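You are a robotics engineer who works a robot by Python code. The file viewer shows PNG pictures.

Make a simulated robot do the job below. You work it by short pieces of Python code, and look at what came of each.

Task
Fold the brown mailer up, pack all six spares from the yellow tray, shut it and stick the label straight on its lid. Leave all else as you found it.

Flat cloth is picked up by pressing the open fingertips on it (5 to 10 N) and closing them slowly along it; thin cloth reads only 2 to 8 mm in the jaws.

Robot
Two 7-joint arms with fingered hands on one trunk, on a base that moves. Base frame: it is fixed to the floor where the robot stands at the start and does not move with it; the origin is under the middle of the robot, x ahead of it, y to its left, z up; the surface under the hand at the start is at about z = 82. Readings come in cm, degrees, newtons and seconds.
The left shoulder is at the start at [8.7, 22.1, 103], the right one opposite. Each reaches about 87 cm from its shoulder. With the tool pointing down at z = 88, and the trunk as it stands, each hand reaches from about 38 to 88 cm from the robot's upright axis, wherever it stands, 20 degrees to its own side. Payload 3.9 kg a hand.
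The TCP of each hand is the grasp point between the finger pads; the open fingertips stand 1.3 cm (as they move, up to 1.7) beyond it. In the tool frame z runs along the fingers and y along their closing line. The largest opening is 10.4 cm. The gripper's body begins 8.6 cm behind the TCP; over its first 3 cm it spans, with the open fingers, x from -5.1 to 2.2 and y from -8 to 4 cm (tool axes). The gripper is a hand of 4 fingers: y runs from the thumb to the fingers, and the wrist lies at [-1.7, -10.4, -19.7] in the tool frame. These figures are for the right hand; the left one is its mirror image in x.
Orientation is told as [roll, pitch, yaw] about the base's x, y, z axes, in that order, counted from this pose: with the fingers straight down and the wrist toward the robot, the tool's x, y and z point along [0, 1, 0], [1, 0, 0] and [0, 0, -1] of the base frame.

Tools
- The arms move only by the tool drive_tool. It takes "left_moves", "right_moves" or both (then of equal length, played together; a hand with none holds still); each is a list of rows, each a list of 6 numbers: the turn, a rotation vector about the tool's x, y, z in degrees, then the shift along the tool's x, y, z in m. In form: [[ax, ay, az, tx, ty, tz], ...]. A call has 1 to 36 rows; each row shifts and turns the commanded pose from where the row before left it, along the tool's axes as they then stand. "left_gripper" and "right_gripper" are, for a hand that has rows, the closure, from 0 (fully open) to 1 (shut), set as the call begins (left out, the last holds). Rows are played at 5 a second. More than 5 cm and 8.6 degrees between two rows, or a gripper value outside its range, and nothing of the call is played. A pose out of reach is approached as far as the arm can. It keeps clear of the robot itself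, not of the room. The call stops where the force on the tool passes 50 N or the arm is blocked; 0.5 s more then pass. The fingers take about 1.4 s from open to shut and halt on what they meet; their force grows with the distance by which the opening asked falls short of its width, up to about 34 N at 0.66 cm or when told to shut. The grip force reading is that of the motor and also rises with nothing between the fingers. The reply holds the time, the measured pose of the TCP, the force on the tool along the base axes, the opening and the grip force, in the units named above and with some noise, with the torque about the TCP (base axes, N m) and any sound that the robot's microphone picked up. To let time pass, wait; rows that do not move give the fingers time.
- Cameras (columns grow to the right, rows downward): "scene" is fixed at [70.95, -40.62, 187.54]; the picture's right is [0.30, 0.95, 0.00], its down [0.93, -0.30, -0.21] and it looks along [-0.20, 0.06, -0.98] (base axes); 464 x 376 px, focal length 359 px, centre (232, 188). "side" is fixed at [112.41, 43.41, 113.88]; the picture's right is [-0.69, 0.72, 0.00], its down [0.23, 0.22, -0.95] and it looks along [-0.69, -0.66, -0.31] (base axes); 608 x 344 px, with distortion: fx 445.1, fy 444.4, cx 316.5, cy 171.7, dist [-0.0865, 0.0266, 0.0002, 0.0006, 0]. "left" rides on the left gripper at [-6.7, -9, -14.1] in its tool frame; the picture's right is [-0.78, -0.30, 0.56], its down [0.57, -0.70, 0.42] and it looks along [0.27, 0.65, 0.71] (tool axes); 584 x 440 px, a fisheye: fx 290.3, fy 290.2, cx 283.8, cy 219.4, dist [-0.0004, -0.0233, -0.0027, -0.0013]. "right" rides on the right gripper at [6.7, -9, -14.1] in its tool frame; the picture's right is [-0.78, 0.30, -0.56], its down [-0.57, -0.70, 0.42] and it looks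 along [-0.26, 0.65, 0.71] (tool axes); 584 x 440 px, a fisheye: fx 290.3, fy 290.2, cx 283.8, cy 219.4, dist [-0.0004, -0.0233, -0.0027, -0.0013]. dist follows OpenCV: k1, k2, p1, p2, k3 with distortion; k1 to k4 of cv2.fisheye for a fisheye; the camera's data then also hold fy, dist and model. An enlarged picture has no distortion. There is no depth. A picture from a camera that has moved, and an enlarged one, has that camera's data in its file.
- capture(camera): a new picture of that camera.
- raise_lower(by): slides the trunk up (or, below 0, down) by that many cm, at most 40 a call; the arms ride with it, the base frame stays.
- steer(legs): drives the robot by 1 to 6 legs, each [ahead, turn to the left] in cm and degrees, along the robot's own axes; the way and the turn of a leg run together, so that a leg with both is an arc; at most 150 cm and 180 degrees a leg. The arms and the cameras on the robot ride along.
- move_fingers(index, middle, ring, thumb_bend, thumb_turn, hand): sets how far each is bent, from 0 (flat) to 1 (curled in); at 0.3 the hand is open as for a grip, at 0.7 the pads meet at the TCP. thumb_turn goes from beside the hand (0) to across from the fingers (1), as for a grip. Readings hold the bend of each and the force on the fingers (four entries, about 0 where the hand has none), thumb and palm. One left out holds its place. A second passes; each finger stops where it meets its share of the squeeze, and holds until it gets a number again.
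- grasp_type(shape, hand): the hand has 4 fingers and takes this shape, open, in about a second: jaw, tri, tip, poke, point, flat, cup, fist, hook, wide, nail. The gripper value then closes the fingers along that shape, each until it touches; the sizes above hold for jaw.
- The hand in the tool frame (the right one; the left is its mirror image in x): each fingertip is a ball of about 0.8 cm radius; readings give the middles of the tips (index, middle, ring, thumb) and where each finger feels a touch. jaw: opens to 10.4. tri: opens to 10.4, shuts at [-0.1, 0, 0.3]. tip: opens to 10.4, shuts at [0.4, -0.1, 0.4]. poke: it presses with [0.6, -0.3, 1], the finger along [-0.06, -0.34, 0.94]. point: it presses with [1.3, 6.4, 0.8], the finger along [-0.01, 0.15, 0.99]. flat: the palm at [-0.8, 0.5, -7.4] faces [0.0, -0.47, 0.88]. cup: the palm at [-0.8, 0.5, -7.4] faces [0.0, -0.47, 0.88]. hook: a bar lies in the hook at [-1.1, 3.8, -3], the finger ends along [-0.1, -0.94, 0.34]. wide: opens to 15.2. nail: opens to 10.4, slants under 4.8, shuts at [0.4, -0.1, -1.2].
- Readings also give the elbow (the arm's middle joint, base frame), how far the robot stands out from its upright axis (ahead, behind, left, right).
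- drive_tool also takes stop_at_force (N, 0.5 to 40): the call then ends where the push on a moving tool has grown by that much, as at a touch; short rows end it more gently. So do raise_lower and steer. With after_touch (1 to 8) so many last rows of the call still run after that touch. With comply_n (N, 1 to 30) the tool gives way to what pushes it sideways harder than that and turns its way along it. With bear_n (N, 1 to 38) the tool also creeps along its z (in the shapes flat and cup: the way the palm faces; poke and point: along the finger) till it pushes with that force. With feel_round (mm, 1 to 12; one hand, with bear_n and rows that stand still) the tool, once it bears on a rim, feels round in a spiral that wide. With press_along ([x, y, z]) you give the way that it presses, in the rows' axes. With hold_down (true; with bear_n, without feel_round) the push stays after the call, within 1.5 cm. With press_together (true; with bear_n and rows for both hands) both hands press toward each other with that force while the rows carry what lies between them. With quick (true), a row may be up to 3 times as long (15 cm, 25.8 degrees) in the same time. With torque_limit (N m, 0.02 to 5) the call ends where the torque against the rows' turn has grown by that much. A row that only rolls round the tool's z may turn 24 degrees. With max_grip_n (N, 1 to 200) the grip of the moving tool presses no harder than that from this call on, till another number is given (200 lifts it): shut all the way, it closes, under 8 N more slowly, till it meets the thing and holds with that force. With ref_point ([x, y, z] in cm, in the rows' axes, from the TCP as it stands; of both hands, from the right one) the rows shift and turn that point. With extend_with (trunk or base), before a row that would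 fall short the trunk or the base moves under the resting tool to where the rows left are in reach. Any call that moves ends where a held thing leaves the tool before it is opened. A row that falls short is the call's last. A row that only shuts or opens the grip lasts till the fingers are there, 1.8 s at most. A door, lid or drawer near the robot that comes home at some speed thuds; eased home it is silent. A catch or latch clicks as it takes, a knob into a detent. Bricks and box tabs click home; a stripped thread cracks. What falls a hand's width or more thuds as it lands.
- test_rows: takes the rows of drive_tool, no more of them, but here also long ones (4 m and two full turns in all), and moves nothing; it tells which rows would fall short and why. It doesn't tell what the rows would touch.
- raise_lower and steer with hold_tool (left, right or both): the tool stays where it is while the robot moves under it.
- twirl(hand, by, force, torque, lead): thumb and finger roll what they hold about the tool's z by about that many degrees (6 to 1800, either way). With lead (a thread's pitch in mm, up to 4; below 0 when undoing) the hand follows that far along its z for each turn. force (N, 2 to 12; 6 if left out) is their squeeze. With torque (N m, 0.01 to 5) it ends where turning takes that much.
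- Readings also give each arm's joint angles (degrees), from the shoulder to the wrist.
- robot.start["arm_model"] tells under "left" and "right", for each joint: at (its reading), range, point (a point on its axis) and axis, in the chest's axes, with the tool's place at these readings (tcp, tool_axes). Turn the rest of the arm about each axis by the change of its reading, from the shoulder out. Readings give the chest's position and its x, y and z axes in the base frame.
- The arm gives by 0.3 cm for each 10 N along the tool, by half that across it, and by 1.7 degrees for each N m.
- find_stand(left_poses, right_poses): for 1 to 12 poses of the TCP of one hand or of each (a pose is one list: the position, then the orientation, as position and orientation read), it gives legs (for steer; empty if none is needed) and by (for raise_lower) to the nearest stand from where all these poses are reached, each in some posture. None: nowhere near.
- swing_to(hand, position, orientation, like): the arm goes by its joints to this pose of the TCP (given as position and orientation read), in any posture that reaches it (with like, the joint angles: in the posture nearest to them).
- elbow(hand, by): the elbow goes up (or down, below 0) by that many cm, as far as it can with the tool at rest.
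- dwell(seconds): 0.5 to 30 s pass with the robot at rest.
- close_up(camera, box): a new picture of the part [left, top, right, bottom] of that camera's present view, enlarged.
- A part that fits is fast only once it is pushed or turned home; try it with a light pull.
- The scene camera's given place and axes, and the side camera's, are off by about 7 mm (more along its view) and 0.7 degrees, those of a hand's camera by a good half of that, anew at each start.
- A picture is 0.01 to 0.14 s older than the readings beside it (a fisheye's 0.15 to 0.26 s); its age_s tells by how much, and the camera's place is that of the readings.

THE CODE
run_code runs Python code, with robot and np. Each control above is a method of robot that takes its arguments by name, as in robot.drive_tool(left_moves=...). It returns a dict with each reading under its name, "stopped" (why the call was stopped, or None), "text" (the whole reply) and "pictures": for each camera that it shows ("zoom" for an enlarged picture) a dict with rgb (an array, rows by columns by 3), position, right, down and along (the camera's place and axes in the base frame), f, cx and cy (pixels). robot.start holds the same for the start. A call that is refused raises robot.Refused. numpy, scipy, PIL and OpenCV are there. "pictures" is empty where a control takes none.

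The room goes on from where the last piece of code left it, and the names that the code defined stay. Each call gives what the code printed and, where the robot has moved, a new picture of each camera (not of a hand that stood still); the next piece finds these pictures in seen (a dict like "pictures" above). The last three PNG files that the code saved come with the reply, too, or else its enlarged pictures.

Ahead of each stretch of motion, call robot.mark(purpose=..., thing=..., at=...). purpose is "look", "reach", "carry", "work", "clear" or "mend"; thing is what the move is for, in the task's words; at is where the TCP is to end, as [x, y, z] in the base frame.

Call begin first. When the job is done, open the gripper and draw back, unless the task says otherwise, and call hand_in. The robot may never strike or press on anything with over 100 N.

Request:
begin()

```text
The code runs in /workdir/runs/start0.
t: 0.0
left_position: [46.9, 12.04, 97.89]
left_orientation: [0.0, 0.1, 0.0]
left_ft_force: [0.6, 0.0, 0.0]
left_torque: [0.02, 0.01, -0.01]
left_opening: 10.38
left_gripper_force: 0.1
left_shape: jaw
left_bend: [0.3, 0.3, 0.3, 0.3, 0.98]
left_finger forces: [0.0, 0.0, 0.1, 0.0, 0.0, 0.0]
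left_fingertips: [[-1.2, 5.95, 0.33], [1.15, 5.97, 0.44], [3.46, 6.04, -0.01], [0.11, -6.02, 0.16]]
left_joint angles: [53.7, 53.1, -25.0, 140.1, 59.6, -115.2, 71.7]
left_elbow: [29.64, 40.92, 95.84]
right_position: [49.43, -32.54, 104.23]
right_orientation: [0.0, 0.0, 0.1]
right_ft_force: [0.5, 0.2, 0.1]
right_torque: [0.02, 0.01, -0.01]
right_opening: 10.37
right_gripper_force: 0.0
right_shape: jaw
right_bend: [0.3, 0.3, 0.3, 0.3, 0.98]
right_finger forces: [0.0, 0.1, 0.0, 0.1, 0.0, 0.0]
right_fingertips: [[1.18, 5.84, 0.31], [-1.11, 5.97, 0.32], [-3.57, 5.97, 0.04], [0.01, -6.01, 0.14]]
right_joint angles: [30.1, 82.8, 9.0, 125.4, 82.0, -96.9, 42.0]
right_elbow: [16.46, -50.0, 102.11]
trunk travel left (down, up): [-47.5, 46.5]
robot x, y, heading: [-0.34, 0.15, -0.0]
stands out: [57.3, 23.5, 48.6, 57.5]
chest position: [0.02, 0.02, 102.17]
chest axes: [[1.0, 0.0, -0.0001], [0.0, 1.0, 0.0001], [0.0001, -0.0001, 1.0]]
at 0 s; pictures: scene, right, left, side
```

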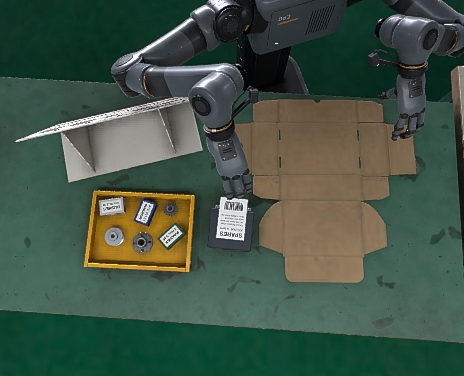

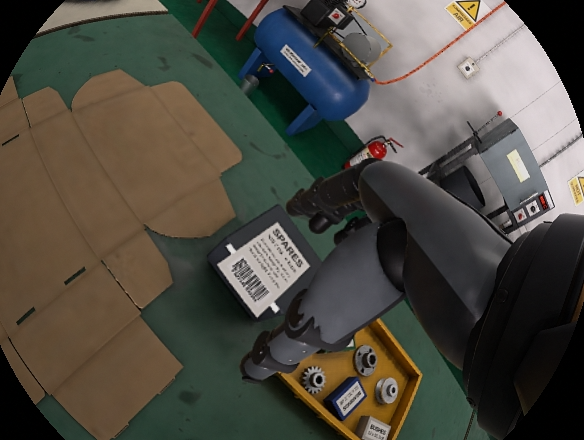

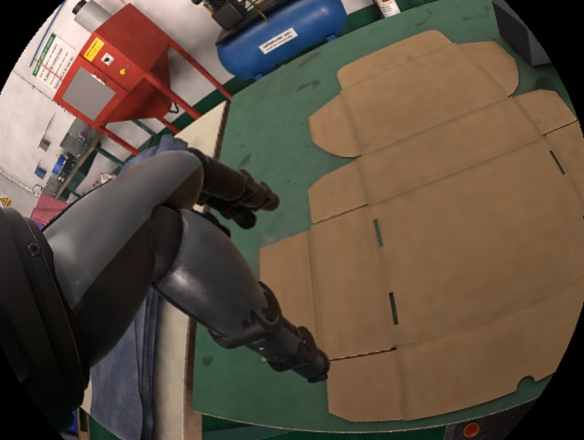

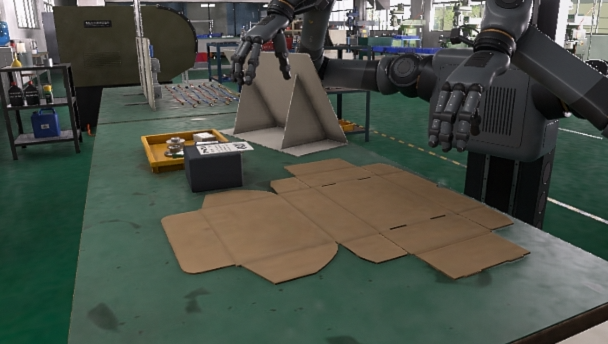

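```python
import numpy as np, cv2
from PIL import Image
print(robot.start.keys())
print(robot.start['arm_model'])
for k,v in robot.start['pictures'].items():
    print(k,{a:(b if a!='rgb' else b.shape) for a,b in v.items()})
z1=robot.close_up(camera='scene',box=[225,85,425,295])
z2=robot.close_up(camera='scene',box=[75,175,265,285])
z3=robot.close_up(camera='side',box=[150,140,540,300])
for z in (z1,z2,z3):
    print({a:(b if a!='rgb' else b.shape) for a,b in z['pictures']['zoom'].items()})
```

```text
dict_keys(['stopped', 'text', 't', 'left_position', 'left_orientation', 'left_ft_force', 'left_torque', 'left_opening', 'left_gripper_force', 'left_shape', 'left_bend', 'left_finger forces', 'left_fingertips', 'left_joint angles', 'left_elbow', 'right_position', 'right_orientation', 'right_ft_force', 'right_torque', 'right_opening', 'right_gripper_force', 'right_shape', 'right_bend', 'right_finger forces', 'right_fingertips', 'right_joint angles', 'right_elbow', 'trunk travel left (down, up)', 'robot x, y, heading', 'stands out', 'chest position', 'chest axes', 'pictures', 'arm_model'])
{'left': {'at': [53.67, 53.1, -25.01, 140.13, 59.56, -115.17, 71.65], 'range': [[-66.0, 170.0], [-23.0, 147.0], [-147.0, 147.0], [2.0, 144.0], [-164.0, 164.0], [-115.0, 115.0], [-172.0, 172.0]], 'point': [[6.98, 15.36, 0.01], [8.64, 22.06, 0.81], [14.3, 28.16, -1.67], [29.7, 40.88, -6.08], [32.32, 31.71, 0.0], [36.33, 13.74, 15.36], [39.64, 13.74, 10.97]], 'axis': [[0.0, -0.9554, -0.2955], [0.5923, -0.238, 0.7697], [-0.6525, -0.7022, 0.285], [0.1779, -0.5075, -0.8431], [0.0285, 0.8591, -0.5111], [-0.7579, -0.3147, -0.5714], [-0.602, 0.0, 0.7985]], 'slides': [False, False, False, False, False, False, False], 'tcp': [46.77, 12.06, -4.29], 'tool_axes': [[0.0, 1.0, 0.0], [1.0, 0.0, 0.0002], [0.0002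, 0.0, -1.0]]}, 'right': {'at': [30.13, 82.79, 9.03, 125.41, 81.96, -96.87, 41.98], 'range': [[-66.0, 170.0], [-23.0, 147.0], [-147.0, 147.0], [2.0, 144.0], [-164.0, 164.0], [-115.0, 115.0], [-172.0, 172.0]], 'point': [[6.98, -15.35, 0.01], [8.02, -22.22, 0.27], [9.82, -30.68, -0.35], [16.34, -50.07, 0.01], [23.84, -44.98, 6.78], [39.12, -34.17, 21.76], [42.43, -34.17, 17.37]], 'axis': [[0.0, -0.9553, 0.2956], [-0.8648, -0.1484, -0.4797], [0.2074, -0.9756, -0.0721], [-0.5873, -0.1831, 0.7883], [0.5174, 0.664, 0.5398], [0.5341, -0.7434, 0.4026], [0.6019, 0.0, -0.7986]], 'slides': [False, False, False, False, False, False, False], 'tcp': [49.57, -32.49, 2.11], 'tool_axes': [[0.0, 1.0, 0.0], [1.0, 0.0, 0.0001], [0.0001, 0.0, -1.0]]}}
scene {'position': array([ 70.95, -40.62, 187.54]), 'right': array([0.3031, 0.953 , 0.    ]), 'down': array([ 0.9316, -0.2963, -0.2108]), 'along': array([-0.2009,  0.0639, -0.9775]), 'f': 358.9, 'cx': 232.0, 'cy': 188.0, 'age_s': 0.096, 'rgb': (376, 464, 3)}
right {'position': array([ 40.52, -25.9 , 118.45]), 'right': array([ 0.2965, -0.7754,  0.5576]), 'down': array([-0.7006, -0.5733, -0.4247]), 'along': array([ 0.649 , -0.2647, -0.7132]), 'f': 290.3, 'cx': 283.8, 'cy': 219.4, 'fy': 290.2, 'dist': array([-0.0004, -0.0233, -0.0027, -0.0013]), 'model': 'fisheye', 'age_s': 0.235, 'rgb': (440, 584, 3)}
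left {'position': array([ 37.77,   5.34, 111.99]), 'right': array([-0.2958, -0.7758, -0.5575]), 'down': array([-0.7019,  0.5723, -0.4239]), 'along': array([ 0.6479,  0.2659, -0.7137]), 'f': 290.3, 'cx': 283.8, 'cy': 219.4, 'fy': 290.2, 'dist': array([-0.0004, -0.0233, -0.0027, -0.0013]), 'model': 'fisheye', 'age_s': 0.221, 'rgb': (440, 584, 3)}
side {'position': array([112.41,  43.41, 113.88]), 'right': array([-0.6908,  0.723 ,  0.    ]), 'down': array([ 0.2258,  0.2157, -0.95  ]), 'along': array([-0.6869, -0.6563, -0.3123]), 'f': 445.1, 'cx': 316.5, 'cy': 171.7, 'fy': 444.4, 'dist': array([-0.0865,  0.0266,  0.0002,  0.0006,  0.    ]), 'model': 'radial', 'age_s': 0.082, 'rgb': (344, 608, 3)}
{'position': array([ 70.95, -40.62, 187.54]), 'right': array([0.3031, 0.953 , 0.    ]), 'down': array([ 0.9316, -0.2963, -0.2108]), 'along': array([-0.2009,  0.0639, -0.9775]), 'f': 642.6, 'cx': 65.5, 'cy': 184.4, 'age_s': 0.096, 'rgb': (376, 464, 3)}
{'position': array([ 70.95, -40.62, 187.54]), 'right': array([0.3031, 0.953 , 0.    ]), 'down': array([ 0.9316, -0.2963, -0.2108]), 'along': array([-0.2009,  0.0639, -0.9775]), 'f': 876.5, 'cx': 383.4, 'cy': 85.4, 'age_s': 0.096, 'rgb': (376, 464, 3)}
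{'position': array([112.41,  43.41, 113.88]), 'right': array([-0.6908,  0.723 ,  0.    ]), 'down': array([ 0.2258,  0.2157, -0.95  ]), 'along': array([-0.6869, -0.6563, -0.3123]), 'f': 677.8, 'cx': 258.4, 'cy': 96.9, 'age_s': 0.082, 'rgb': (346, 608, 3)}
at 0 s; pictures: 002_zoom.png, 003_zoom.png, 004_zoom.png
```

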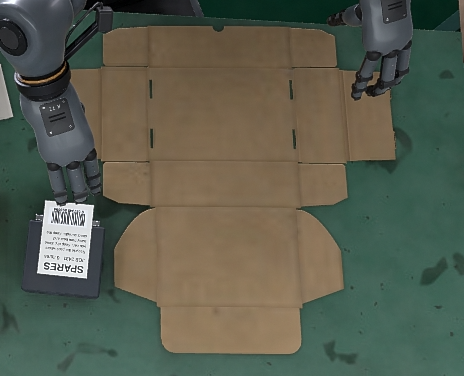

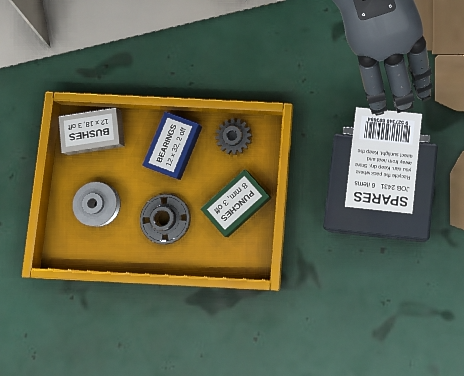

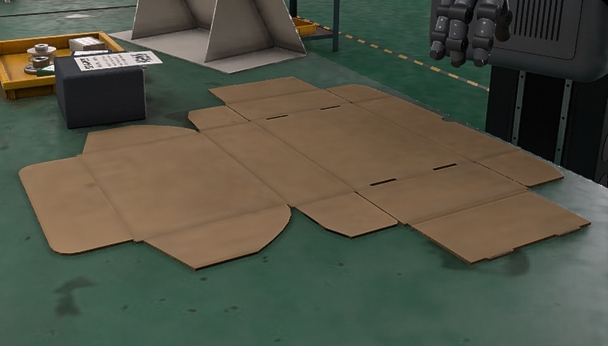

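```python
def ray(p,u,v):
    f=p['f']; fy=p.get('fy',f)
    m=p.get('model')
    if m=='fisheye':
        K=np.array([[f,0,p['cx']],[0,fy,p['cy']],[0,0,1.]])
        xd=(u-p['cx'])/f; yd=(v-p['cy'])/fy
        td=np.hypot(xd,yd); th=td; k=p['dist']
        for i in range(30):
            th=td/(1+k[0]*th**2+k[1]*th**4+k[2]*th**6+k[3]*th**8)
        s=np.sin(th)/td if td>1e-9 else 1
        d=xd*s*p['right']+yd*s*p['down']+np.cos(th)*p['along']
    elif m=='radial':
        K=np.array([[f,0,p['cx']],[0,fy,p['cy']],[0,0,1.]])
        x,y=cv2.undistortPoints(np.array([[[u,v]]],float),K,np.array(p['dist']))[0,0]
        d=x*p['right']+y*p['down']+p['along']
    else:
        d=(u-p['cx'])/f*p['right']+(v-p['cy'])/fy*p['down']+p['along']
    return np.array(p['position'],float),d/np.linalg.norm(d)
def onz(p,u,v,z):
    o,d=ray(p,u,v); return o+d*(z-o[2])/d[2]
def proj(p,P):
    P=np.asarray(P,float); d=P-p['position']
    x=d@p['right']; y=d@p['down']; z=d@p['along']
    f=p['f']; fy=p.get('fy',f); m=p.get('model')
    if m=='fisheye':
        r=np.hypot(x,y); th=np.arctan2(r,z); k=p['dist']
        td=th*(1+k[0]*th**2+k[1]*th**4+k[2]*th**6+k[3]*th**8)
        return np.stack([p['cx']+f*td*x/np.maximum(r,1e-9),p['cy']+fy*td*y/np.maximum(r,1e-9)],-1)
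    x=x/z;y=y/z
    if m=='radial':
        k1,k2,p1,p2,k3=p['dist']; r2=x*x+y*y; s=1+k1*r2+k2*r2**2+k3*r2**3
        x,y=x*s+2*p1*x*y+p2*(r2+2*x*x), y*s+p1*(r2+2*y*y)+2*p2*x*y
    return np.stack([p['cx']+f*x,p['cy']+fy*y],-1)
def tri(*obs):
    A=np.zeros((3,3));b=np.zeros(3);R=[]
    for p,u,v in obs:
        o,d=ray(p,u,v);M=np.eye(3)-np.outer(d,d);A+=M;b+=M@o;R.append((o,M))
    X=np.linalg.solve(A,b)
    return X,[round(float(np.linalg.norm(M@(X-o))),2) for o,M in R]
def save(p,name,s=2):
    im=p['rgb'] if isinstance(p,dict) else p
    Image.fromarray(im).resize((int(im.shape[1]*s),int(im.shape[0]*s)),Image.LANCZOS).save(name)
def zoom(cam,box):
    return robot.close_up(camera=cam,box=[int(b) for b in box])['pictures']['zoom']
np.set_printoptions(precision=2,suppress=True,linewidth=150)
S0=robot.start['pictures']
za=zoom('scene',[235,90,335,171]); zb=zoom('scene',[325,90,425,171]); zc=zoom('scene',[235,150,335,231])
save(za,'a.png');save(zb,'b.png');save(zc,'c.png')
```

```text
at 0 s; pictures: a.png, b.png, c.png
```

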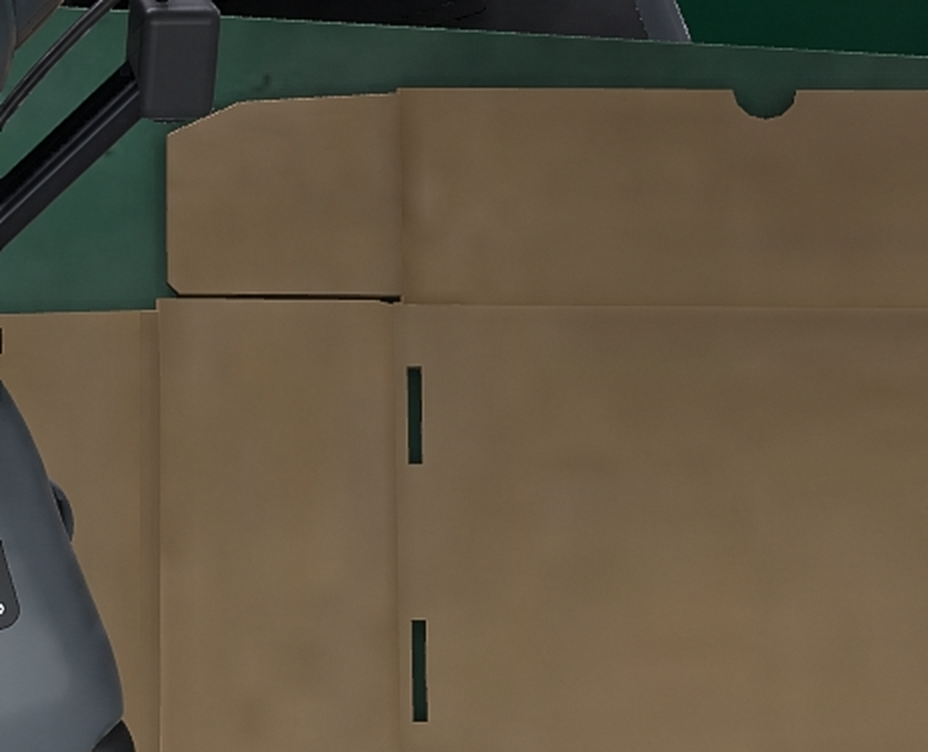

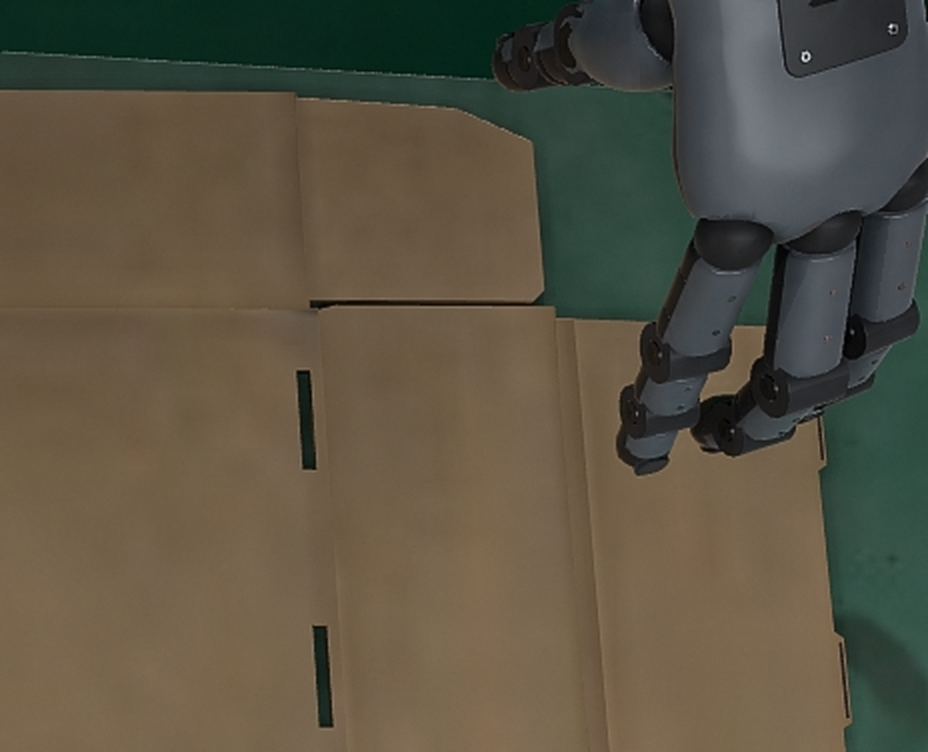

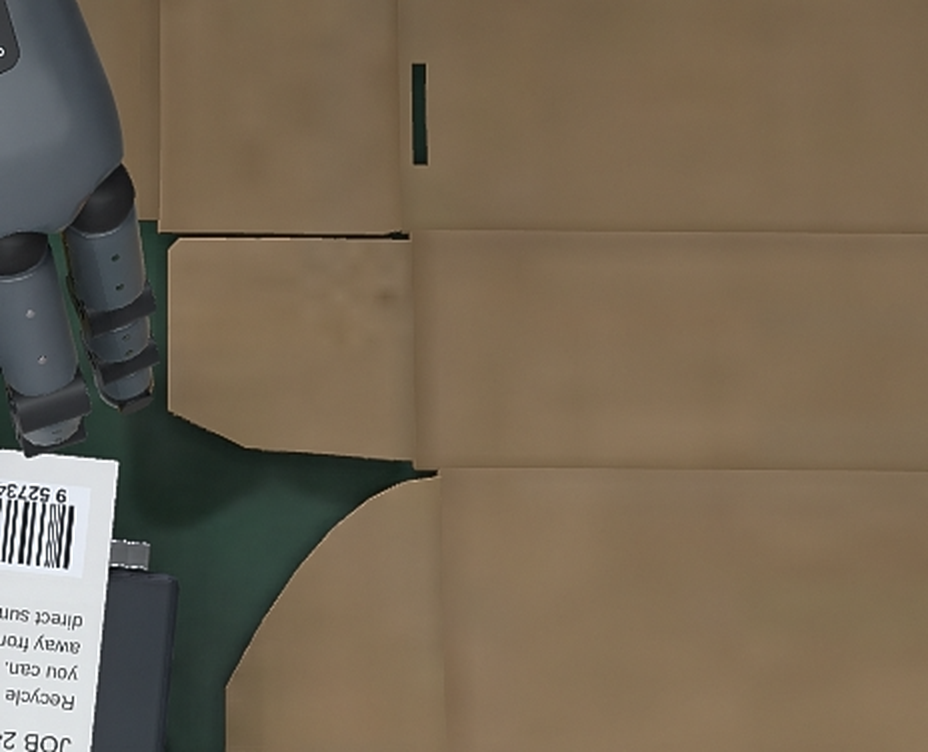

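```python
zd=zoom('scene',[325,150,425,231]); ze=zoom('scene',[250,195,395,295]); zf=zoom('side',[370,185,540,285])
save(zd,'a.png');save(ze,'b.png');save(zf,'c.png')
```

```text
at 0 s; pictures: a.png, b.png, c.png
```

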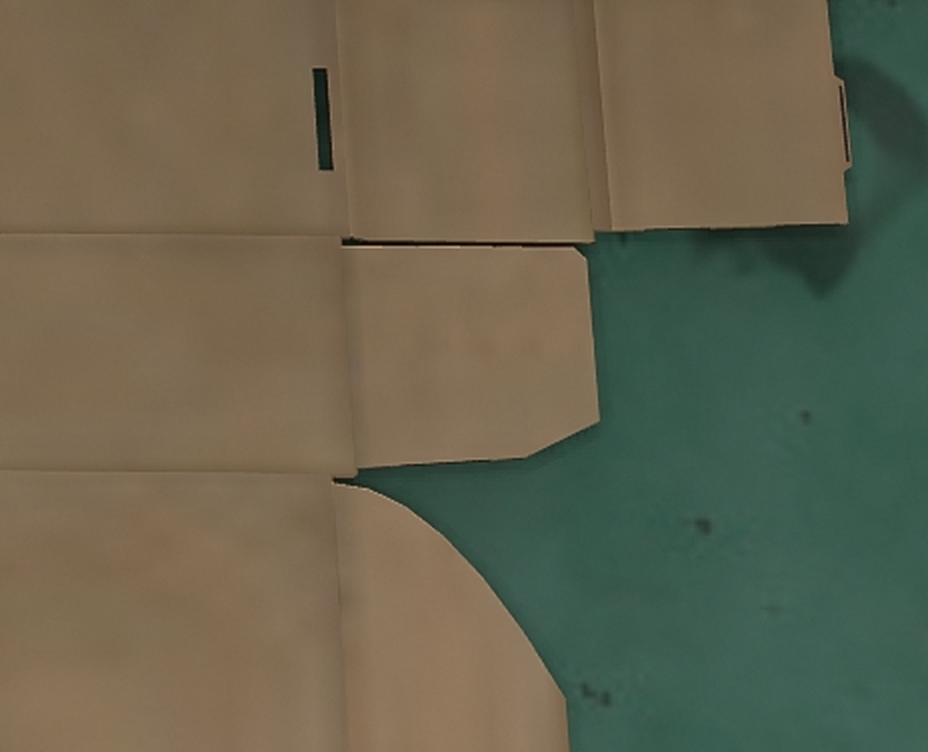

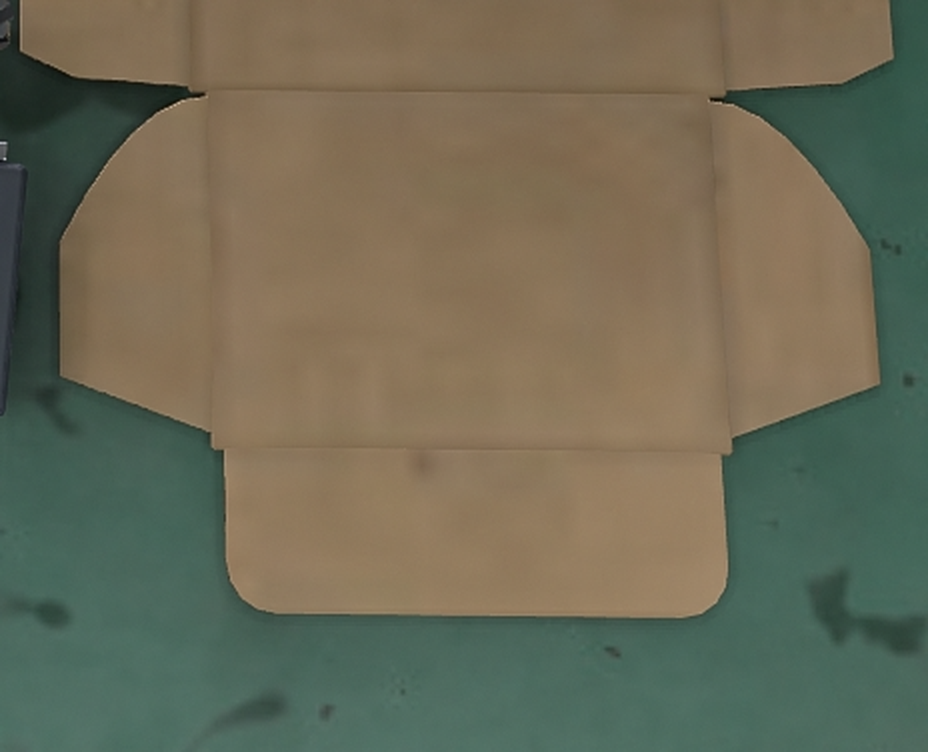

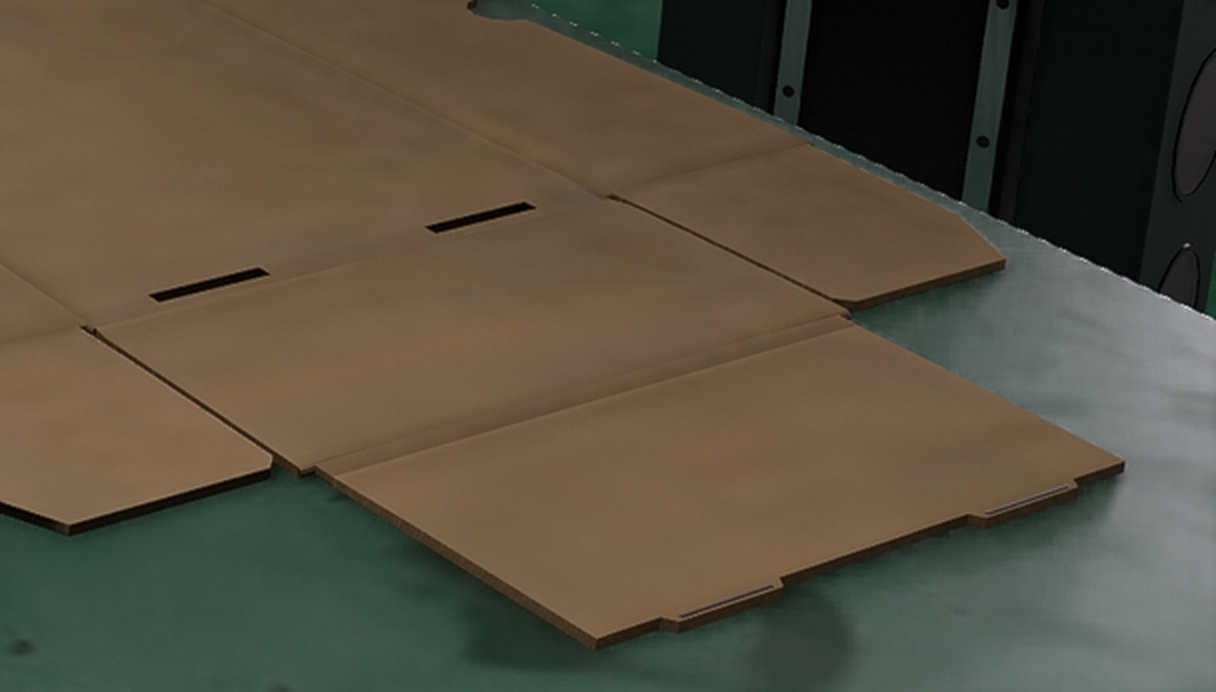

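```python
zg=zoom('side',[130,115,290,205]); zh=zoom('right',[190,185,350,330]); zi=zoom('left',[240,170,584,430])
save(zg,'a.png');save(zh,'b.png');save(zi,'c.png')
```

```text
at 0 s; pictures: a.png, b.png, c.png
```

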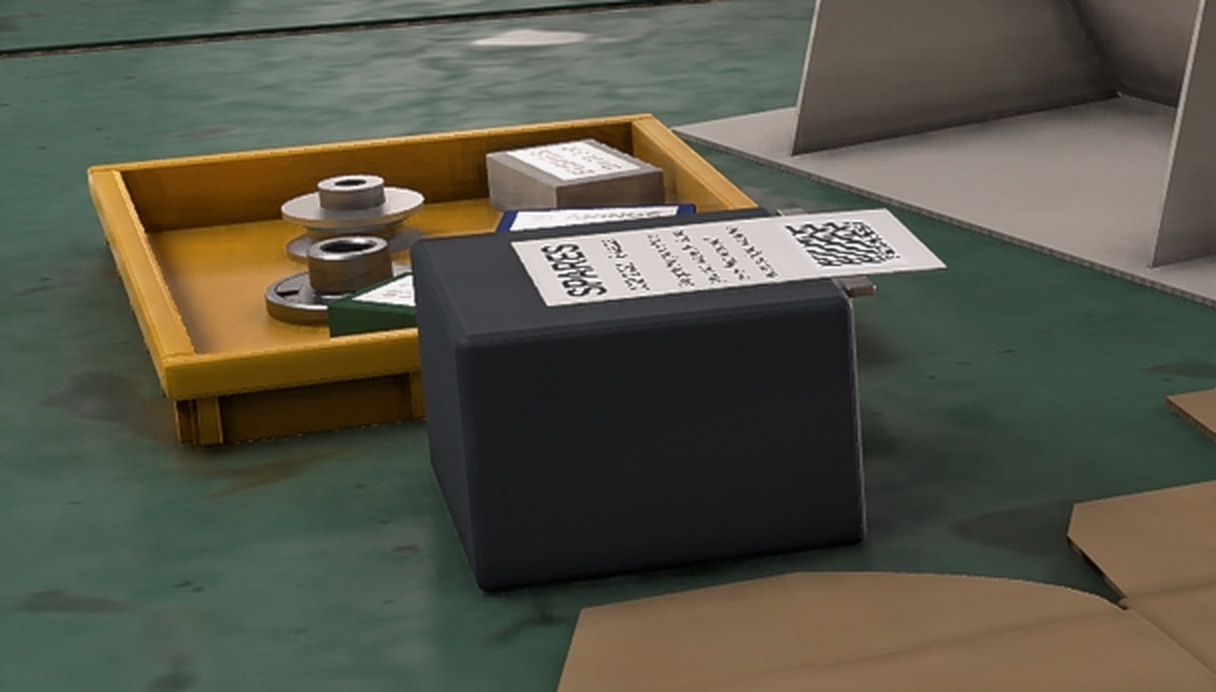

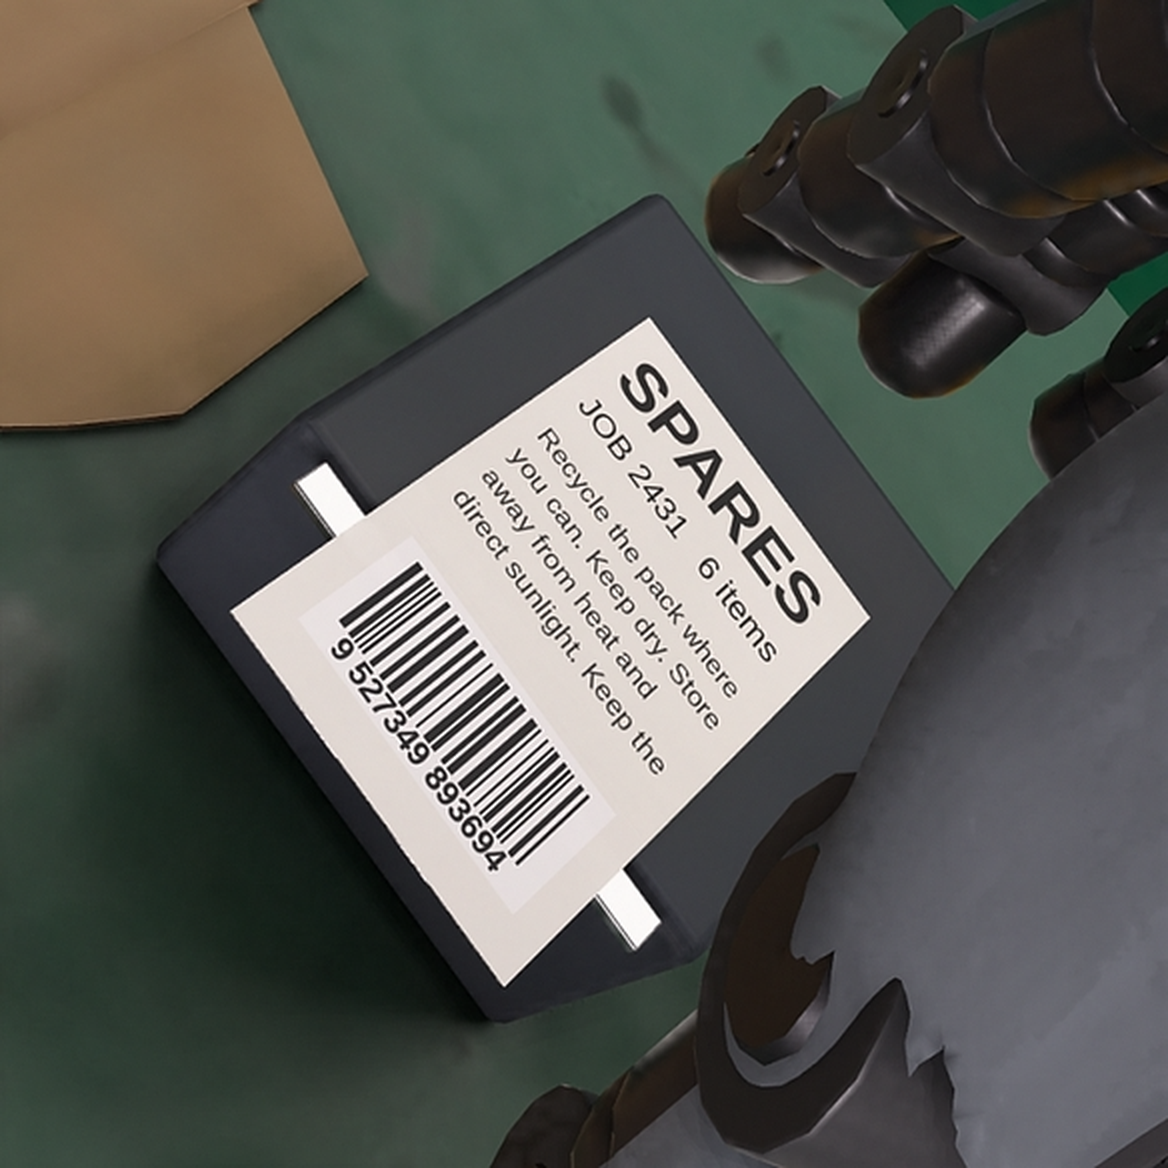

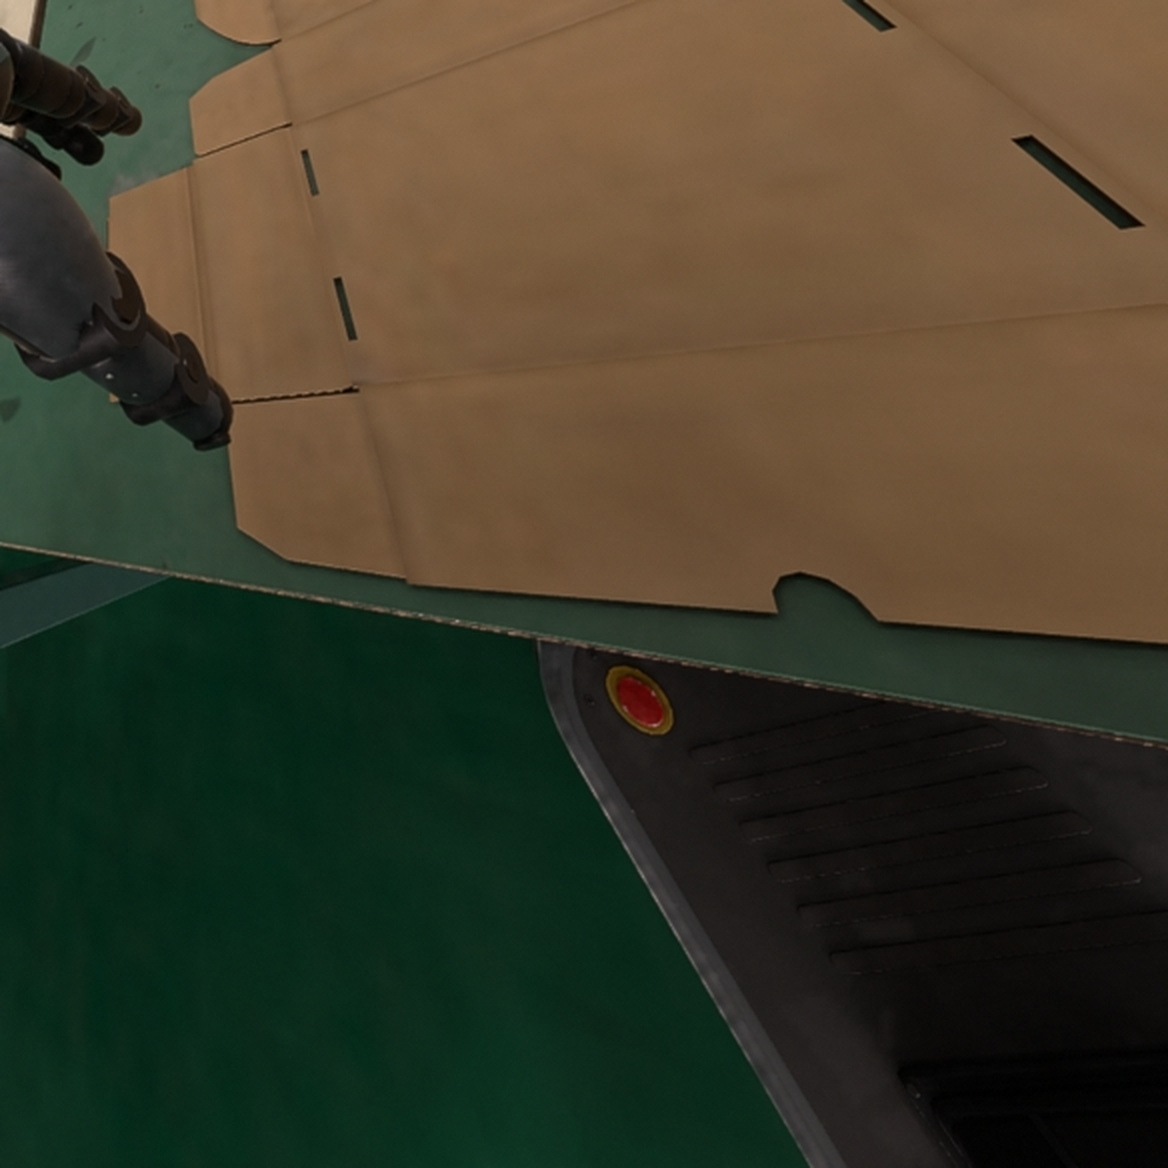

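```python
zj=zoom('scene',[10,70,210,190]); zk=zoom('scene',[80,185,200,280]); zl=zoom('left',[290,0,584,230])
save(zj,'a.png');save(zk,'b.png');save(zl,'c.png')
```

```text
at 0 s; pictures: a.png, b.png, c.png
```

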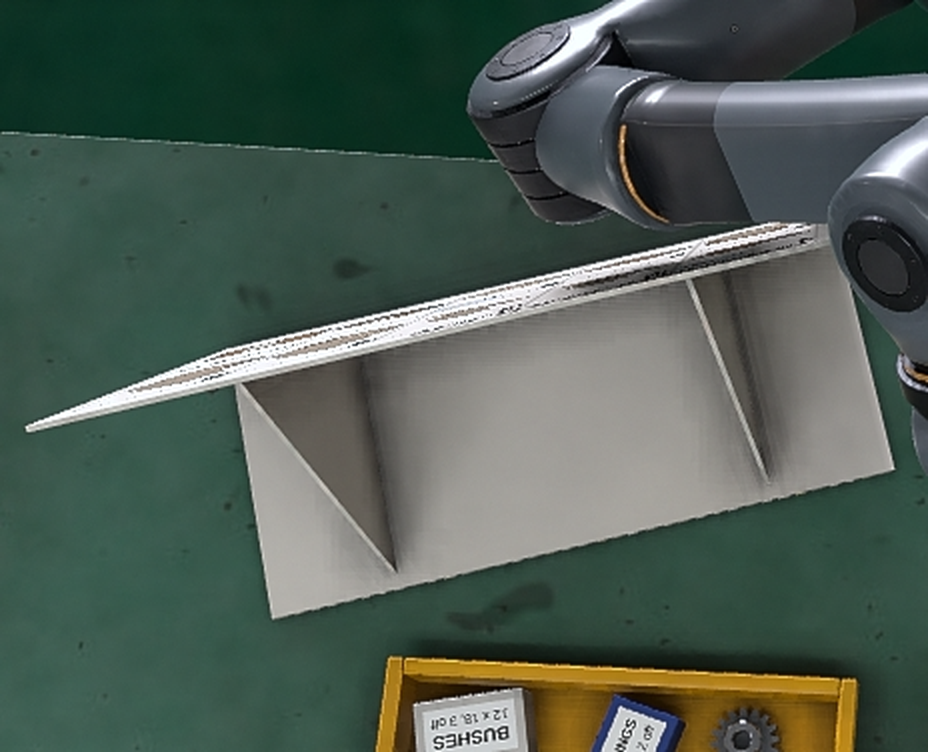

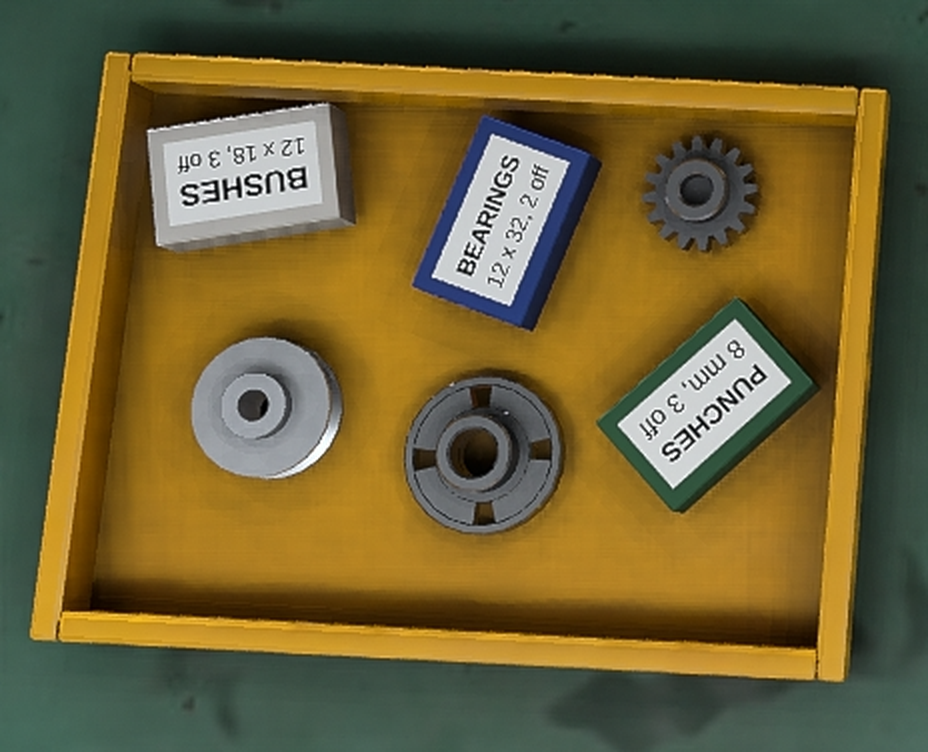

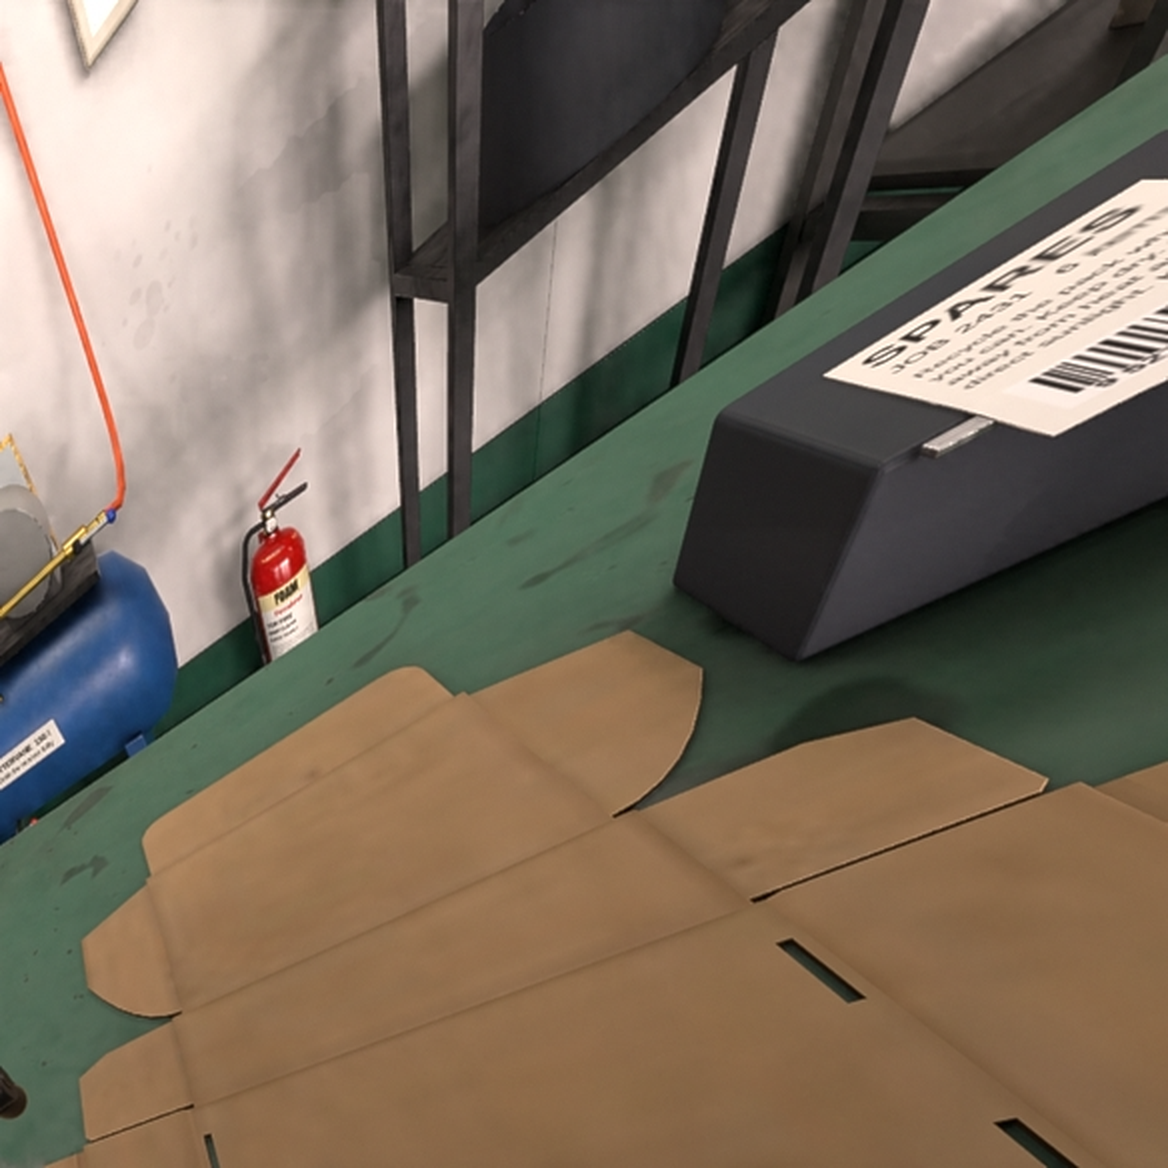

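```python
zm=zoom('right',[0,60,250,440]); zn=zoom('side',[150,180,350,295]); zo=zoom('scene',[195,185,275,260])
save(zm,'a.png');save(zn,'b.png');save(zo,'c.png')
```

```text
at 0 s; pictures: a.png, b.png, c.png
```

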